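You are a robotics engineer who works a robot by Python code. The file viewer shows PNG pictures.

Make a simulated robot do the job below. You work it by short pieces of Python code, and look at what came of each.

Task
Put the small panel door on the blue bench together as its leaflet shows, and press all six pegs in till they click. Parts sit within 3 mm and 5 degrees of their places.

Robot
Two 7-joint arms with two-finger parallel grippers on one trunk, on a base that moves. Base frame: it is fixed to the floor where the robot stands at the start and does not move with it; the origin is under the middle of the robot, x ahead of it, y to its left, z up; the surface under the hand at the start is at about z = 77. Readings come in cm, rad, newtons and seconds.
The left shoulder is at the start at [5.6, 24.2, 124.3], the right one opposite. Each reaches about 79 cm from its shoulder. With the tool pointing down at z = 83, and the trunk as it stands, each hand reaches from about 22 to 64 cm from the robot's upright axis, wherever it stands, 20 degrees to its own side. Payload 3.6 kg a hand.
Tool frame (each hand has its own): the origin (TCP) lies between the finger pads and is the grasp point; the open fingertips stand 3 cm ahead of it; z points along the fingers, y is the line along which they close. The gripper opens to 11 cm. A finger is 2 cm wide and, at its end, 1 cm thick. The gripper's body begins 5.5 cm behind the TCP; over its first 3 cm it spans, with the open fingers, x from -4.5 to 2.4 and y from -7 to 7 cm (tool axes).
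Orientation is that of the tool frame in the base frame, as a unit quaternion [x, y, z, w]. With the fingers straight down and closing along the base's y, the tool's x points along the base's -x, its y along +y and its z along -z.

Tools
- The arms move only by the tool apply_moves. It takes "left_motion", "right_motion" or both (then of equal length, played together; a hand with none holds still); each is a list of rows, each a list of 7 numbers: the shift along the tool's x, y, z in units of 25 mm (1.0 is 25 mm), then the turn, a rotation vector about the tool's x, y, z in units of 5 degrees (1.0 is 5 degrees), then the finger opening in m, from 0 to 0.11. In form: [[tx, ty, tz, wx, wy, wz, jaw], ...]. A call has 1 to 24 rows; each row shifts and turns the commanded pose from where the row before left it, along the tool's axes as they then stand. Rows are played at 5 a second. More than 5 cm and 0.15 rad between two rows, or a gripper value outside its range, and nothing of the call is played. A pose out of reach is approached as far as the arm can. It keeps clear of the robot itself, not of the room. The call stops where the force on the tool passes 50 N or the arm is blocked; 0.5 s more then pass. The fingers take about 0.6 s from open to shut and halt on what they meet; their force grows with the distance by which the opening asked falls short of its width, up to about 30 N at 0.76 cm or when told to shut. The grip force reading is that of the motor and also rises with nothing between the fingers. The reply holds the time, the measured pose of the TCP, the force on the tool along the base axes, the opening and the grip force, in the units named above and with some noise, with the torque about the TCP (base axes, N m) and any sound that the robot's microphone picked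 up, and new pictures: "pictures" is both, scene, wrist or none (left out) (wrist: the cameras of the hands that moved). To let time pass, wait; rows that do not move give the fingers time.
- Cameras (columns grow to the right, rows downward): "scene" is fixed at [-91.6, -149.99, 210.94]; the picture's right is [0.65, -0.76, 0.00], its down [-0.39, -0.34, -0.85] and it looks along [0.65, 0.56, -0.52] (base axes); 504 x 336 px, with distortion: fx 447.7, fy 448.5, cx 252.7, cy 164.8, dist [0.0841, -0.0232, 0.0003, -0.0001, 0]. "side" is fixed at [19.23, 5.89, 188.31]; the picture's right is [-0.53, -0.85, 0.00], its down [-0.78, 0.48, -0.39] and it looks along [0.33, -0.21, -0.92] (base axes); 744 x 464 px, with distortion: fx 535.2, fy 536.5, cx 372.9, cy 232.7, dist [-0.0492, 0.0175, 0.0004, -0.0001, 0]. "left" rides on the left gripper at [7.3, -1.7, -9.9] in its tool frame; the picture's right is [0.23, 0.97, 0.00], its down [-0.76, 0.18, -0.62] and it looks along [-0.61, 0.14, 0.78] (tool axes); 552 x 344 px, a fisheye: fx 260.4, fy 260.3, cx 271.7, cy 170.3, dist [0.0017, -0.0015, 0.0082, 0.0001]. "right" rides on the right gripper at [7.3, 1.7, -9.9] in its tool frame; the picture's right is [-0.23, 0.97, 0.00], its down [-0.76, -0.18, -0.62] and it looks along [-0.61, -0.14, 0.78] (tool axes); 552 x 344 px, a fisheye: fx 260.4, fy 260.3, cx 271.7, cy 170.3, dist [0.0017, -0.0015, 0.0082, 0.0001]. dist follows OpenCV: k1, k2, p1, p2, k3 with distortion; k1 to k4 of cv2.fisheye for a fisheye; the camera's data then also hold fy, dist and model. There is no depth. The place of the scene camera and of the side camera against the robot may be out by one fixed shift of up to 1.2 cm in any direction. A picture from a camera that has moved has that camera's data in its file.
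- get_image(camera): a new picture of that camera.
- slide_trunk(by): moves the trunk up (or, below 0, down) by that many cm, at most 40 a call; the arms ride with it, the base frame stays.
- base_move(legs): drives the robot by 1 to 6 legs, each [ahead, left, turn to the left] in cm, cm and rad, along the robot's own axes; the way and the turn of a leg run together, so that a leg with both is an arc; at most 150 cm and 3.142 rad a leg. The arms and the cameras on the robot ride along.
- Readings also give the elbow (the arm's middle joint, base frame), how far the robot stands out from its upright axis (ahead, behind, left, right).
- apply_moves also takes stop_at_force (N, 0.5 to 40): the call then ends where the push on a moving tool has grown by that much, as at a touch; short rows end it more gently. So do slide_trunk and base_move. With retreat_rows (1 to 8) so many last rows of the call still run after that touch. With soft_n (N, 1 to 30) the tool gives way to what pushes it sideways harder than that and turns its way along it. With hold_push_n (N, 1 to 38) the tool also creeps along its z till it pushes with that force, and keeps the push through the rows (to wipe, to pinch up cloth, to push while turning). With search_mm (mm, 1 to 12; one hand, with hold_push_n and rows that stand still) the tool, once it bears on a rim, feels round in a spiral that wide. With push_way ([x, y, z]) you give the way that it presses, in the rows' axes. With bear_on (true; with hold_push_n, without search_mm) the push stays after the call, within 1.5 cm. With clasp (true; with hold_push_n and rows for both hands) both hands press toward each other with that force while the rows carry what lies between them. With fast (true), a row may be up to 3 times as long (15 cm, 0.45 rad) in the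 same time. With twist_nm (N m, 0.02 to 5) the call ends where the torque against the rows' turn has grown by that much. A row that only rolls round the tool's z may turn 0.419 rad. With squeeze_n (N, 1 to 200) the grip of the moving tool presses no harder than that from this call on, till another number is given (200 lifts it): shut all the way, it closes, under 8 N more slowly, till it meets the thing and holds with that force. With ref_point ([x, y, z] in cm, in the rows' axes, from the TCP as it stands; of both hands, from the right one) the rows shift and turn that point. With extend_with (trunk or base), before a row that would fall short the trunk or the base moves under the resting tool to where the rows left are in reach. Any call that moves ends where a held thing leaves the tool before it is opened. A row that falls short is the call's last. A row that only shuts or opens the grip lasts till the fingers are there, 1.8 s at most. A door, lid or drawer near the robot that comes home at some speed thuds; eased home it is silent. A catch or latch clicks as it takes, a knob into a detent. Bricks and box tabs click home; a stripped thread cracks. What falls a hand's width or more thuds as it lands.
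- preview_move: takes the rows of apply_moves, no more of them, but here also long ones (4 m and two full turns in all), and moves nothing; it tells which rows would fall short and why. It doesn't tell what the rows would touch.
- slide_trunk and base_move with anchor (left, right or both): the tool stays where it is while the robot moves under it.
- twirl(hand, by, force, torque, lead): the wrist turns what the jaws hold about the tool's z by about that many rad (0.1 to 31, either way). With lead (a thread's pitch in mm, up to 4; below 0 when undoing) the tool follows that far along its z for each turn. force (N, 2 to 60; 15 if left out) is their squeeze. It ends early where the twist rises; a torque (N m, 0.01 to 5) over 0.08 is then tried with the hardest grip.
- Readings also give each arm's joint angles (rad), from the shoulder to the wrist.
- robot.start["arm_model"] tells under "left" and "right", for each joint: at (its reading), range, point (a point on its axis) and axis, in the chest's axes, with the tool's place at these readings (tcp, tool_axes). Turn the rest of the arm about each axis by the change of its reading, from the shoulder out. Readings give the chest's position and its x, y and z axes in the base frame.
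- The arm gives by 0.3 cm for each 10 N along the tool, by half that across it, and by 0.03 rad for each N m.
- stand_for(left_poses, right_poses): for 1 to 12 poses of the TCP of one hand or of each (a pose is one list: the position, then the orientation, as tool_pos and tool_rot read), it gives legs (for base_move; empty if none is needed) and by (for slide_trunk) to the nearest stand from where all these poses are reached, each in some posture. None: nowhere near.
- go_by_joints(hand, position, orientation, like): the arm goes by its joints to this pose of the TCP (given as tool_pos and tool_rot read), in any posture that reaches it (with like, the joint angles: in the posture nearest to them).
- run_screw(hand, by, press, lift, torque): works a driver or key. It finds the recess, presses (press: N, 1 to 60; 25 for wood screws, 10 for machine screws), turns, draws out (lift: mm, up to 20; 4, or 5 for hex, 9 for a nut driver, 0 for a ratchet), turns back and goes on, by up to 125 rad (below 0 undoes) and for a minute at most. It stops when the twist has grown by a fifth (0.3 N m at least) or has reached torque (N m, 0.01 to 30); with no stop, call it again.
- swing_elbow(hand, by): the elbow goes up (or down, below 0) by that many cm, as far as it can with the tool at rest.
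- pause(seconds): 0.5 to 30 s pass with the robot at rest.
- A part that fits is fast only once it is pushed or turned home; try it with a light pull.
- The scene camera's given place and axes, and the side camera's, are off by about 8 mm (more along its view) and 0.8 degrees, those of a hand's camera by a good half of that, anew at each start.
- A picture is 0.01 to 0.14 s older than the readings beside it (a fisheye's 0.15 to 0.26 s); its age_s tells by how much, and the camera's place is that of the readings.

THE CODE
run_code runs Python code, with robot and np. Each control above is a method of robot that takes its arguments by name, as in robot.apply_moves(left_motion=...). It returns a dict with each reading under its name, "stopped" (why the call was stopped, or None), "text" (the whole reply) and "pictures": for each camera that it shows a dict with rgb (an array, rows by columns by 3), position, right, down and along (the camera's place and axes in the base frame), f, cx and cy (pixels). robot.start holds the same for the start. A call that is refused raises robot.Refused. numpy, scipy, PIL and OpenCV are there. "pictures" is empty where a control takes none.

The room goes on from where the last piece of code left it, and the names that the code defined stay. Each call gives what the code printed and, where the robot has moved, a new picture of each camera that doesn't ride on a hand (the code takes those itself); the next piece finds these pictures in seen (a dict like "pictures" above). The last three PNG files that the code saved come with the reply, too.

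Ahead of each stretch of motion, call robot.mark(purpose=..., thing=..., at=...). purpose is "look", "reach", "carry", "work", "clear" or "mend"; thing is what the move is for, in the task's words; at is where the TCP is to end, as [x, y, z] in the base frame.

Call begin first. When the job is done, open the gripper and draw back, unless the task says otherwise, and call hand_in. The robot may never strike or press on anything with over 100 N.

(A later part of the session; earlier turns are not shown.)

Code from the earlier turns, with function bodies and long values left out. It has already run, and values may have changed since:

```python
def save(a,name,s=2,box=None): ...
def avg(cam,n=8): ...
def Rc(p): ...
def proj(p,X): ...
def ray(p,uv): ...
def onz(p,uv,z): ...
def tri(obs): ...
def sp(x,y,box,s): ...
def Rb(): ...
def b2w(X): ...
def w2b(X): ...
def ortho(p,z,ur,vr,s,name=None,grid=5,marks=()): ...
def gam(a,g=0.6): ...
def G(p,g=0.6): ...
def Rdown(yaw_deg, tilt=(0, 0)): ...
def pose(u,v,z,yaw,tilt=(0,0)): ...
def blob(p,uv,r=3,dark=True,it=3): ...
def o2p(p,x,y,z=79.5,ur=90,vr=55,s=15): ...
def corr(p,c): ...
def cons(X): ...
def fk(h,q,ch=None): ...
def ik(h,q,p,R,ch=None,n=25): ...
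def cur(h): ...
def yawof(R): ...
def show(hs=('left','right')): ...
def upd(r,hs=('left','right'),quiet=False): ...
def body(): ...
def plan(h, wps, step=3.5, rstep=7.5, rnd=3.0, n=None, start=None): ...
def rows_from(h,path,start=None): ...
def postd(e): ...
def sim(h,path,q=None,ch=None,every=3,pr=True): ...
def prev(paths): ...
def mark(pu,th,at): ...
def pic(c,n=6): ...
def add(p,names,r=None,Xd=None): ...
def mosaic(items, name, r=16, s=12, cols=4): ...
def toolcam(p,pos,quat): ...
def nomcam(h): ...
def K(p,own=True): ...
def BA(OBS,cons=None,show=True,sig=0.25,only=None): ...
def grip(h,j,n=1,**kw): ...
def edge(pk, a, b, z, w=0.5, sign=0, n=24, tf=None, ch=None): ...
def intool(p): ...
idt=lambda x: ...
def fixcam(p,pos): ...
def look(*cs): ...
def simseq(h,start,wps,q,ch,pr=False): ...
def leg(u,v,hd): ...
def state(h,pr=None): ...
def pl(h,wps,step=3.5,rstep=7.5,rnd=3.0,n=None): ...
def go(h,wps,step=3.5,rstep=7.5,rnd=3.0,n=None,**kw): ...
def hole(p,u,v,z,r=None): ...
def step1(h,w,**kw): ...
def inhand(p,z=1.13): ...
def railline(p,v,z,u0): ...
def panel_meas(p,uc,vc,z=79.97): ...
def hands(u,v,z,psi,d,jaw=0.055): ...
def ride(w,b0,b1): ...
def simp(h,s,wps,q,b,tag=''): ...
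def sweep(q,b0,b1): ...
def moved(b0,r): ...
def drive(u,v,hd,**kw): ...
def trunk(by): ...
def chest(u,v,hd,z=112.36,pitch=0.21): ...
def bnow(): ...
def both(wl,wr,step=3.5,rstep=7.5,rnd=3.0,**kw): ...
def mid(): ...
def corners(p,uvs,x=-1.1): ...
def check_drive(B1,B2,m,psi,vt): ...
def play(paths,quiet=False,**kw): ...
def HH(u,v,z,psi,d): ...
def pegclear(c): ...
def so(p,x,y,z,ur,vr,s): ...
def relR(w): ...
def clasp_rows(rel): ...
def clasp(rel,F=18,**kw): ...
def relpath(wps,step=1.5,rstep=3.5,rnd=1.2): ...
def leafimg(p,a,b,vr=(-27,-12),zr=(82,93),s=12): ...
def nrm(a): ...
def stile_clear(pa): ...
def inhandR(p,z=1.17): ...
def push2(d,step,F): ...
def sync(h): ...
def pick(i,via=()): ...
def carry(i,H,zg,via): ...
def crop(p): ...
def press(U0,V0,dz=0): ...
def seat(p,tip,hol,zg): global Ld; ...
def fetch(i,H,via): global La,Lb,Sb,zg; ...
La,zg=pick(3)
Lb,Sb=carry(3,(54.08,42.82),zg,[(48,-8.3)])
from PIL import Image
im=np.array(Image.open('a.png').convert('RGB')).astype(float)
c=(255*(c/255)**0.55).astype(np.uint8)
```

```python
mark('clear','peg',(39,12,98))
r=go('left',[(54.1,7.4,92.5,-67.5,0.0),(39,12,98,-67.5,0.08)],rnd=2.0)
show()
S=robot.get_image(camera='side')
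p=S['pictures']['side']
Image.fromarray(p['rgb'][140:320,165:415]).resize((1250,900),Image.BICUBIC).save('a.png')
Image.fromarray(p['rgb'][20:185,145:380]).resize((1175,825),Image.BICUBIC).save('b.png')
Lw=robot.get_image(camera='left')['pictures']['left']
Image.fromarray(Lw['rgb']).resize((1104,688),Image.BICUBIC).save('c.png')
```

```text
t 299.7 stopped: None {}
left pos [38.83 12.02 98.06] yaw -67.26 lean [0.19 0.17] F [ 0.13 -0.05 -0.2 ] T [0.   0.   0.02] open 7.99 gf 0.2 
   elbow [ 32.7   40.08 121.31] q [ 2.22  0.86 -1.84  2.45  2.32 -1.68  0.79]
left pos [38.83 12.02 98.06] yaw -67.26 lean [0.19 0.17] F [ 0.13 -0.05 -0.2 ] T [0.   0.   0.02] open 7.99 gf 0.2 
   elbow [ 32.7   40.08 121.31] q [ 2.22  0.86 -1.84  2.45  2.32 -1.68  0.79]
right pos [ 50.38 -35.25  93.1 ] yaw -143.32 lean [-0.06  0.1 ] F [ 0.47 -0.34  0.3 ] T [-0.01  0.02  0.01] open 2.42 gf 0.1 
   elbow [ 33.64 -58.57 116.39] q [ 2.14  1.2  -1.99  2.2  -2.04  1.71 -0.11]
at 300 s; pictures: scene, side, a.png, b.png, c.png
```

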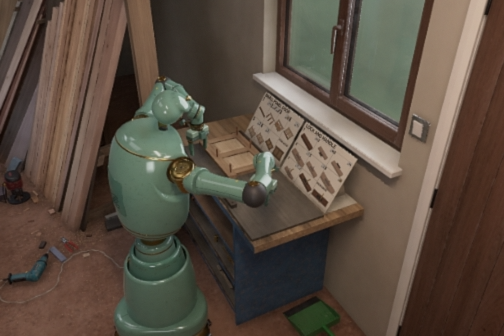

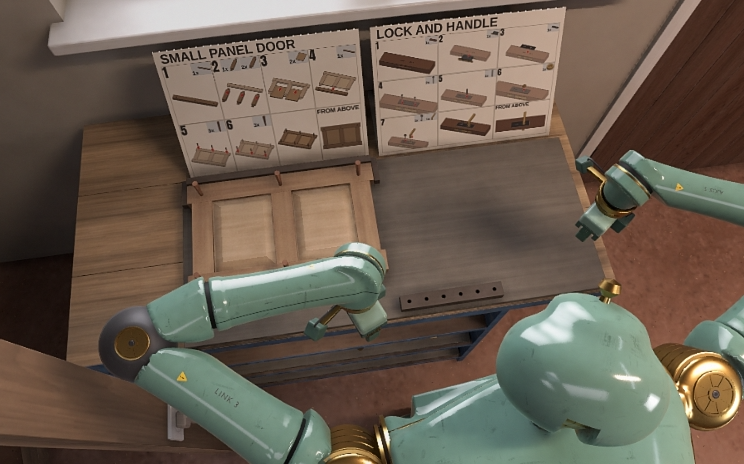

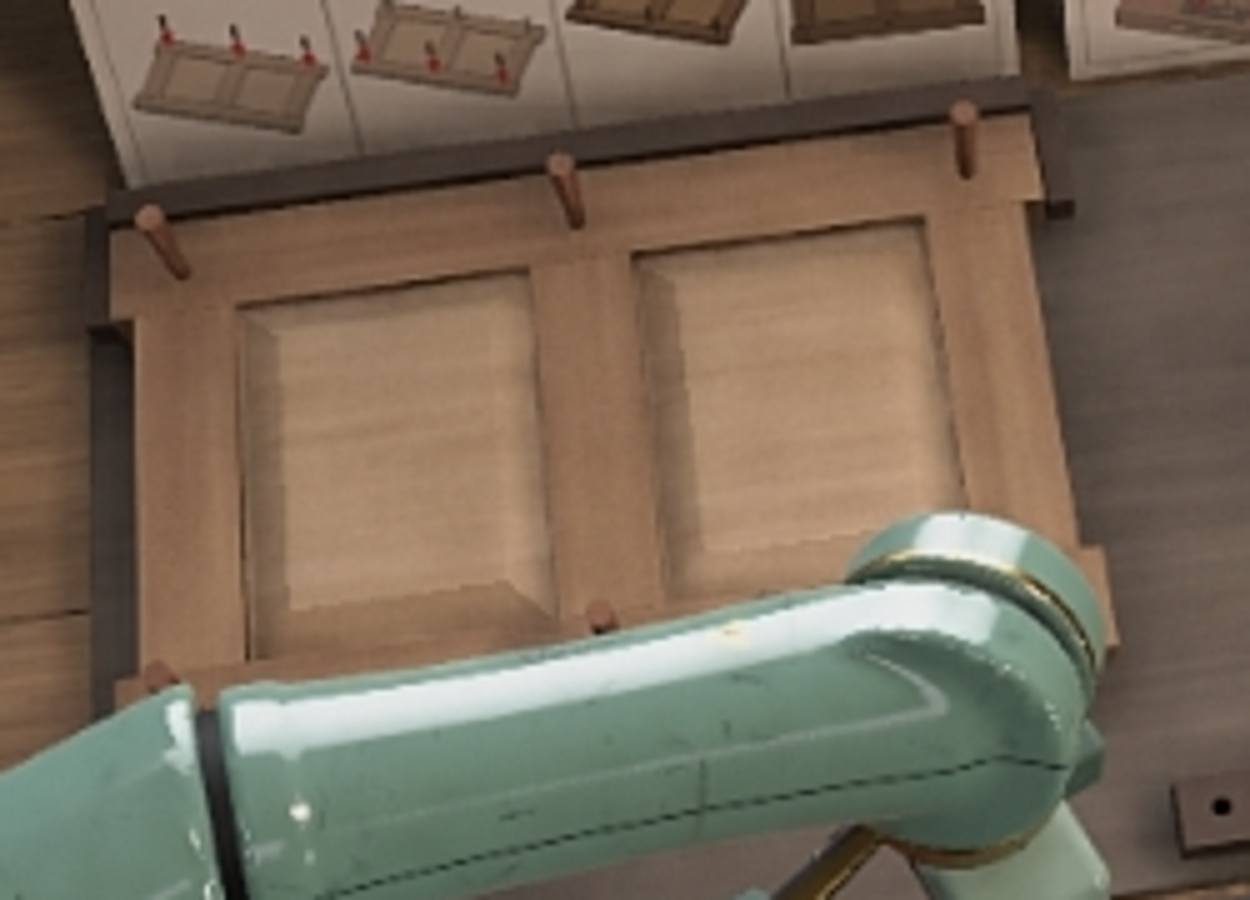

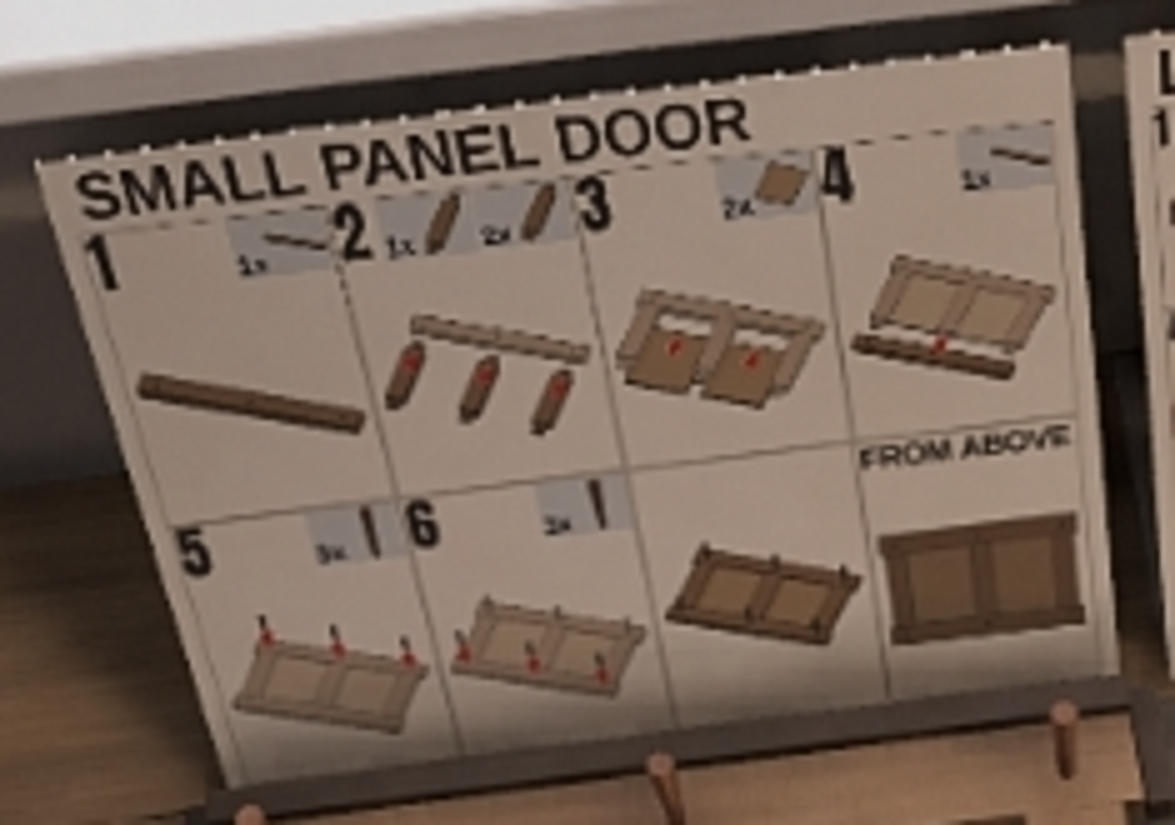

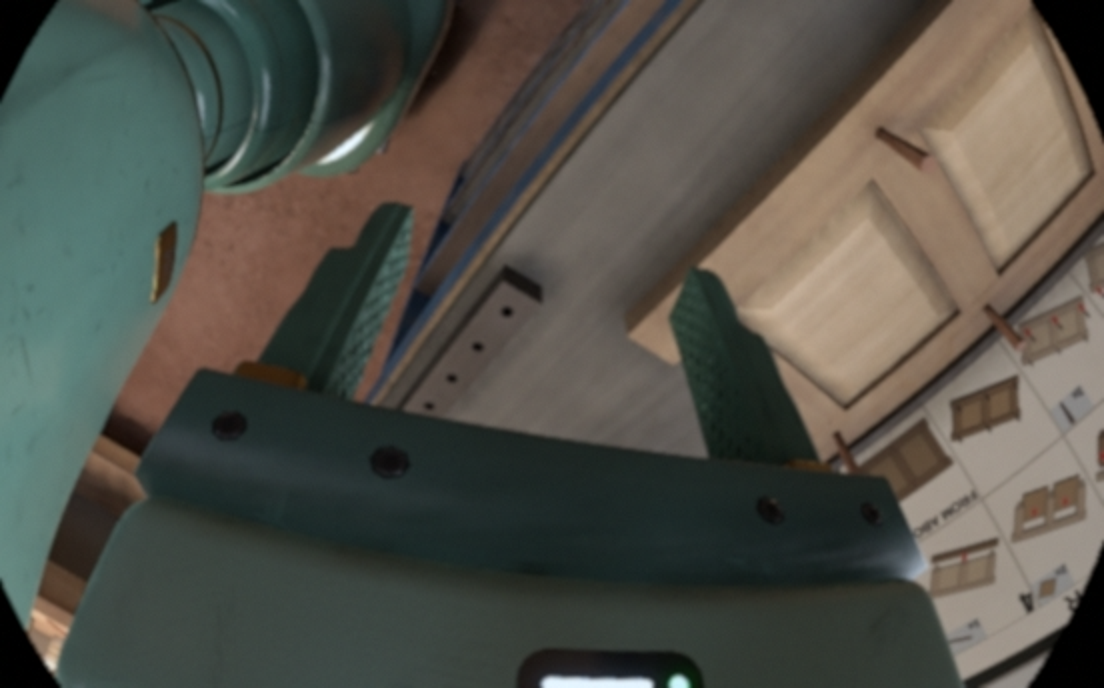

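```python
Rw=robot.get_image(camera='right')['pictures']['right']
Image.fromarray(Rw['rgb']).resize((1380,860),Image.BICUBIC).save('a.png')
acc=np.mean([robot.get_image(camera='scene')['pictures']['scene']['rgb'].astype(float) for _ in range(4)],0).astype(np.uint8)
Image.fromarray(acc[110:200,180:290]).resize((1100,900),Image.BICUBIC).save('b.png')
```

```text
at 300 s; pictures: a.png, b.png
```

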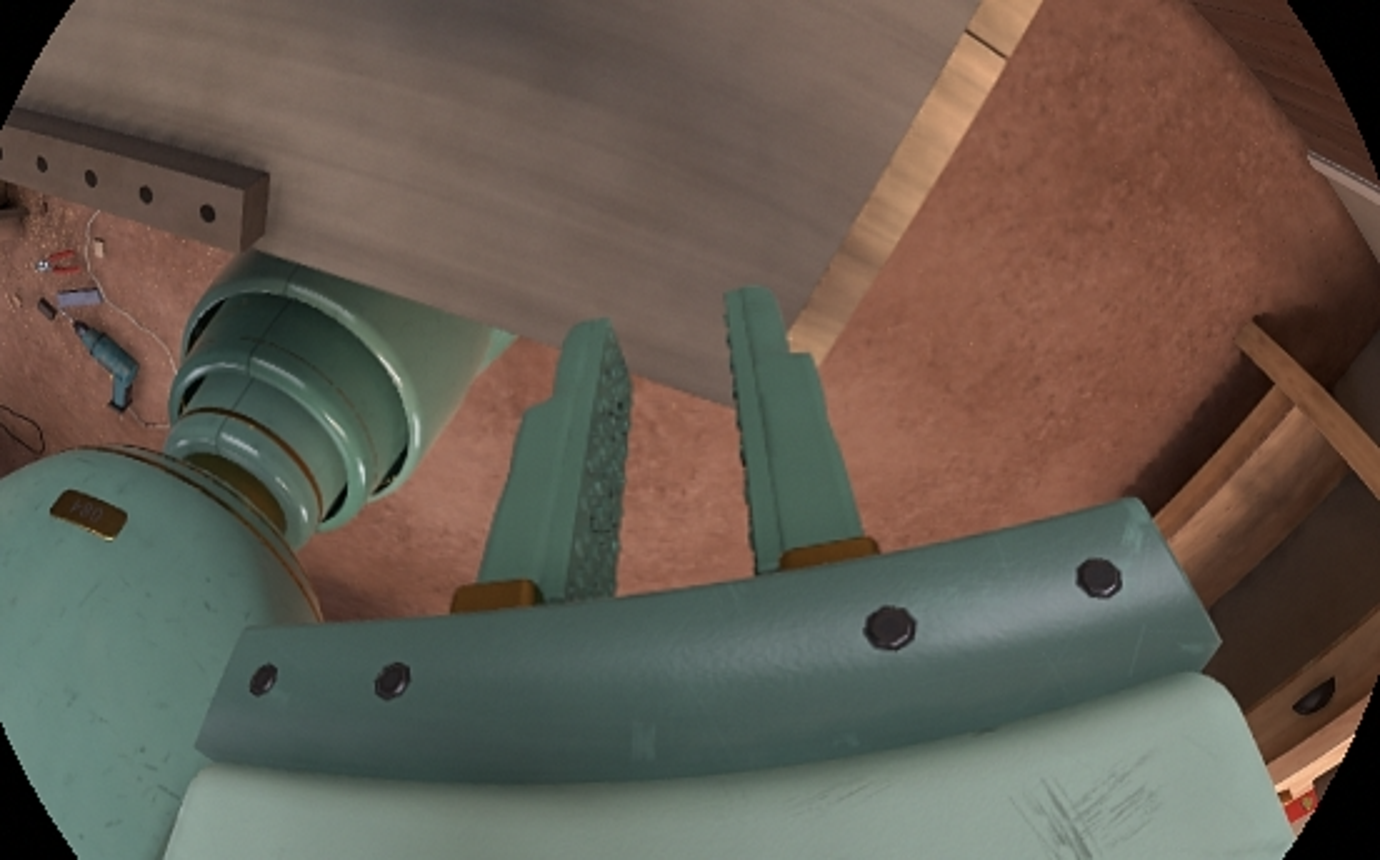

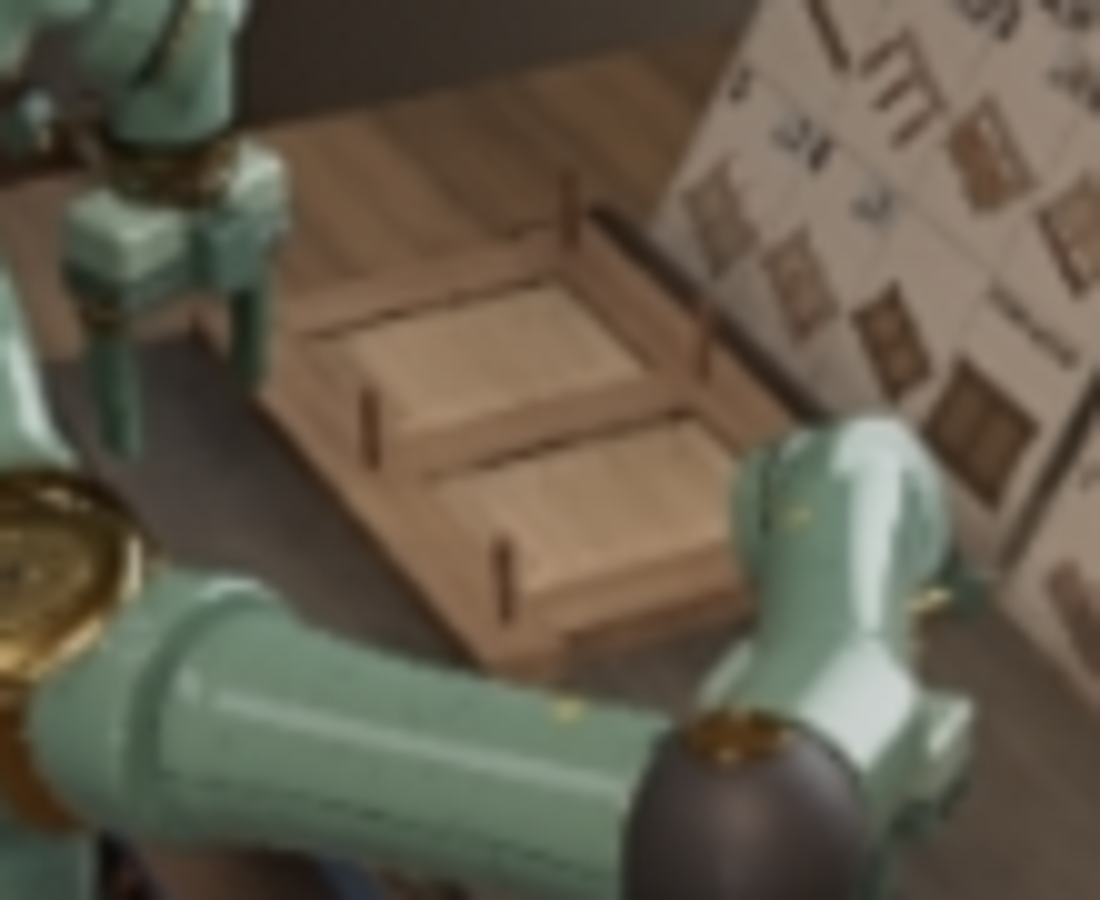

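Request:
hand_in()

```text
Handed in.
```

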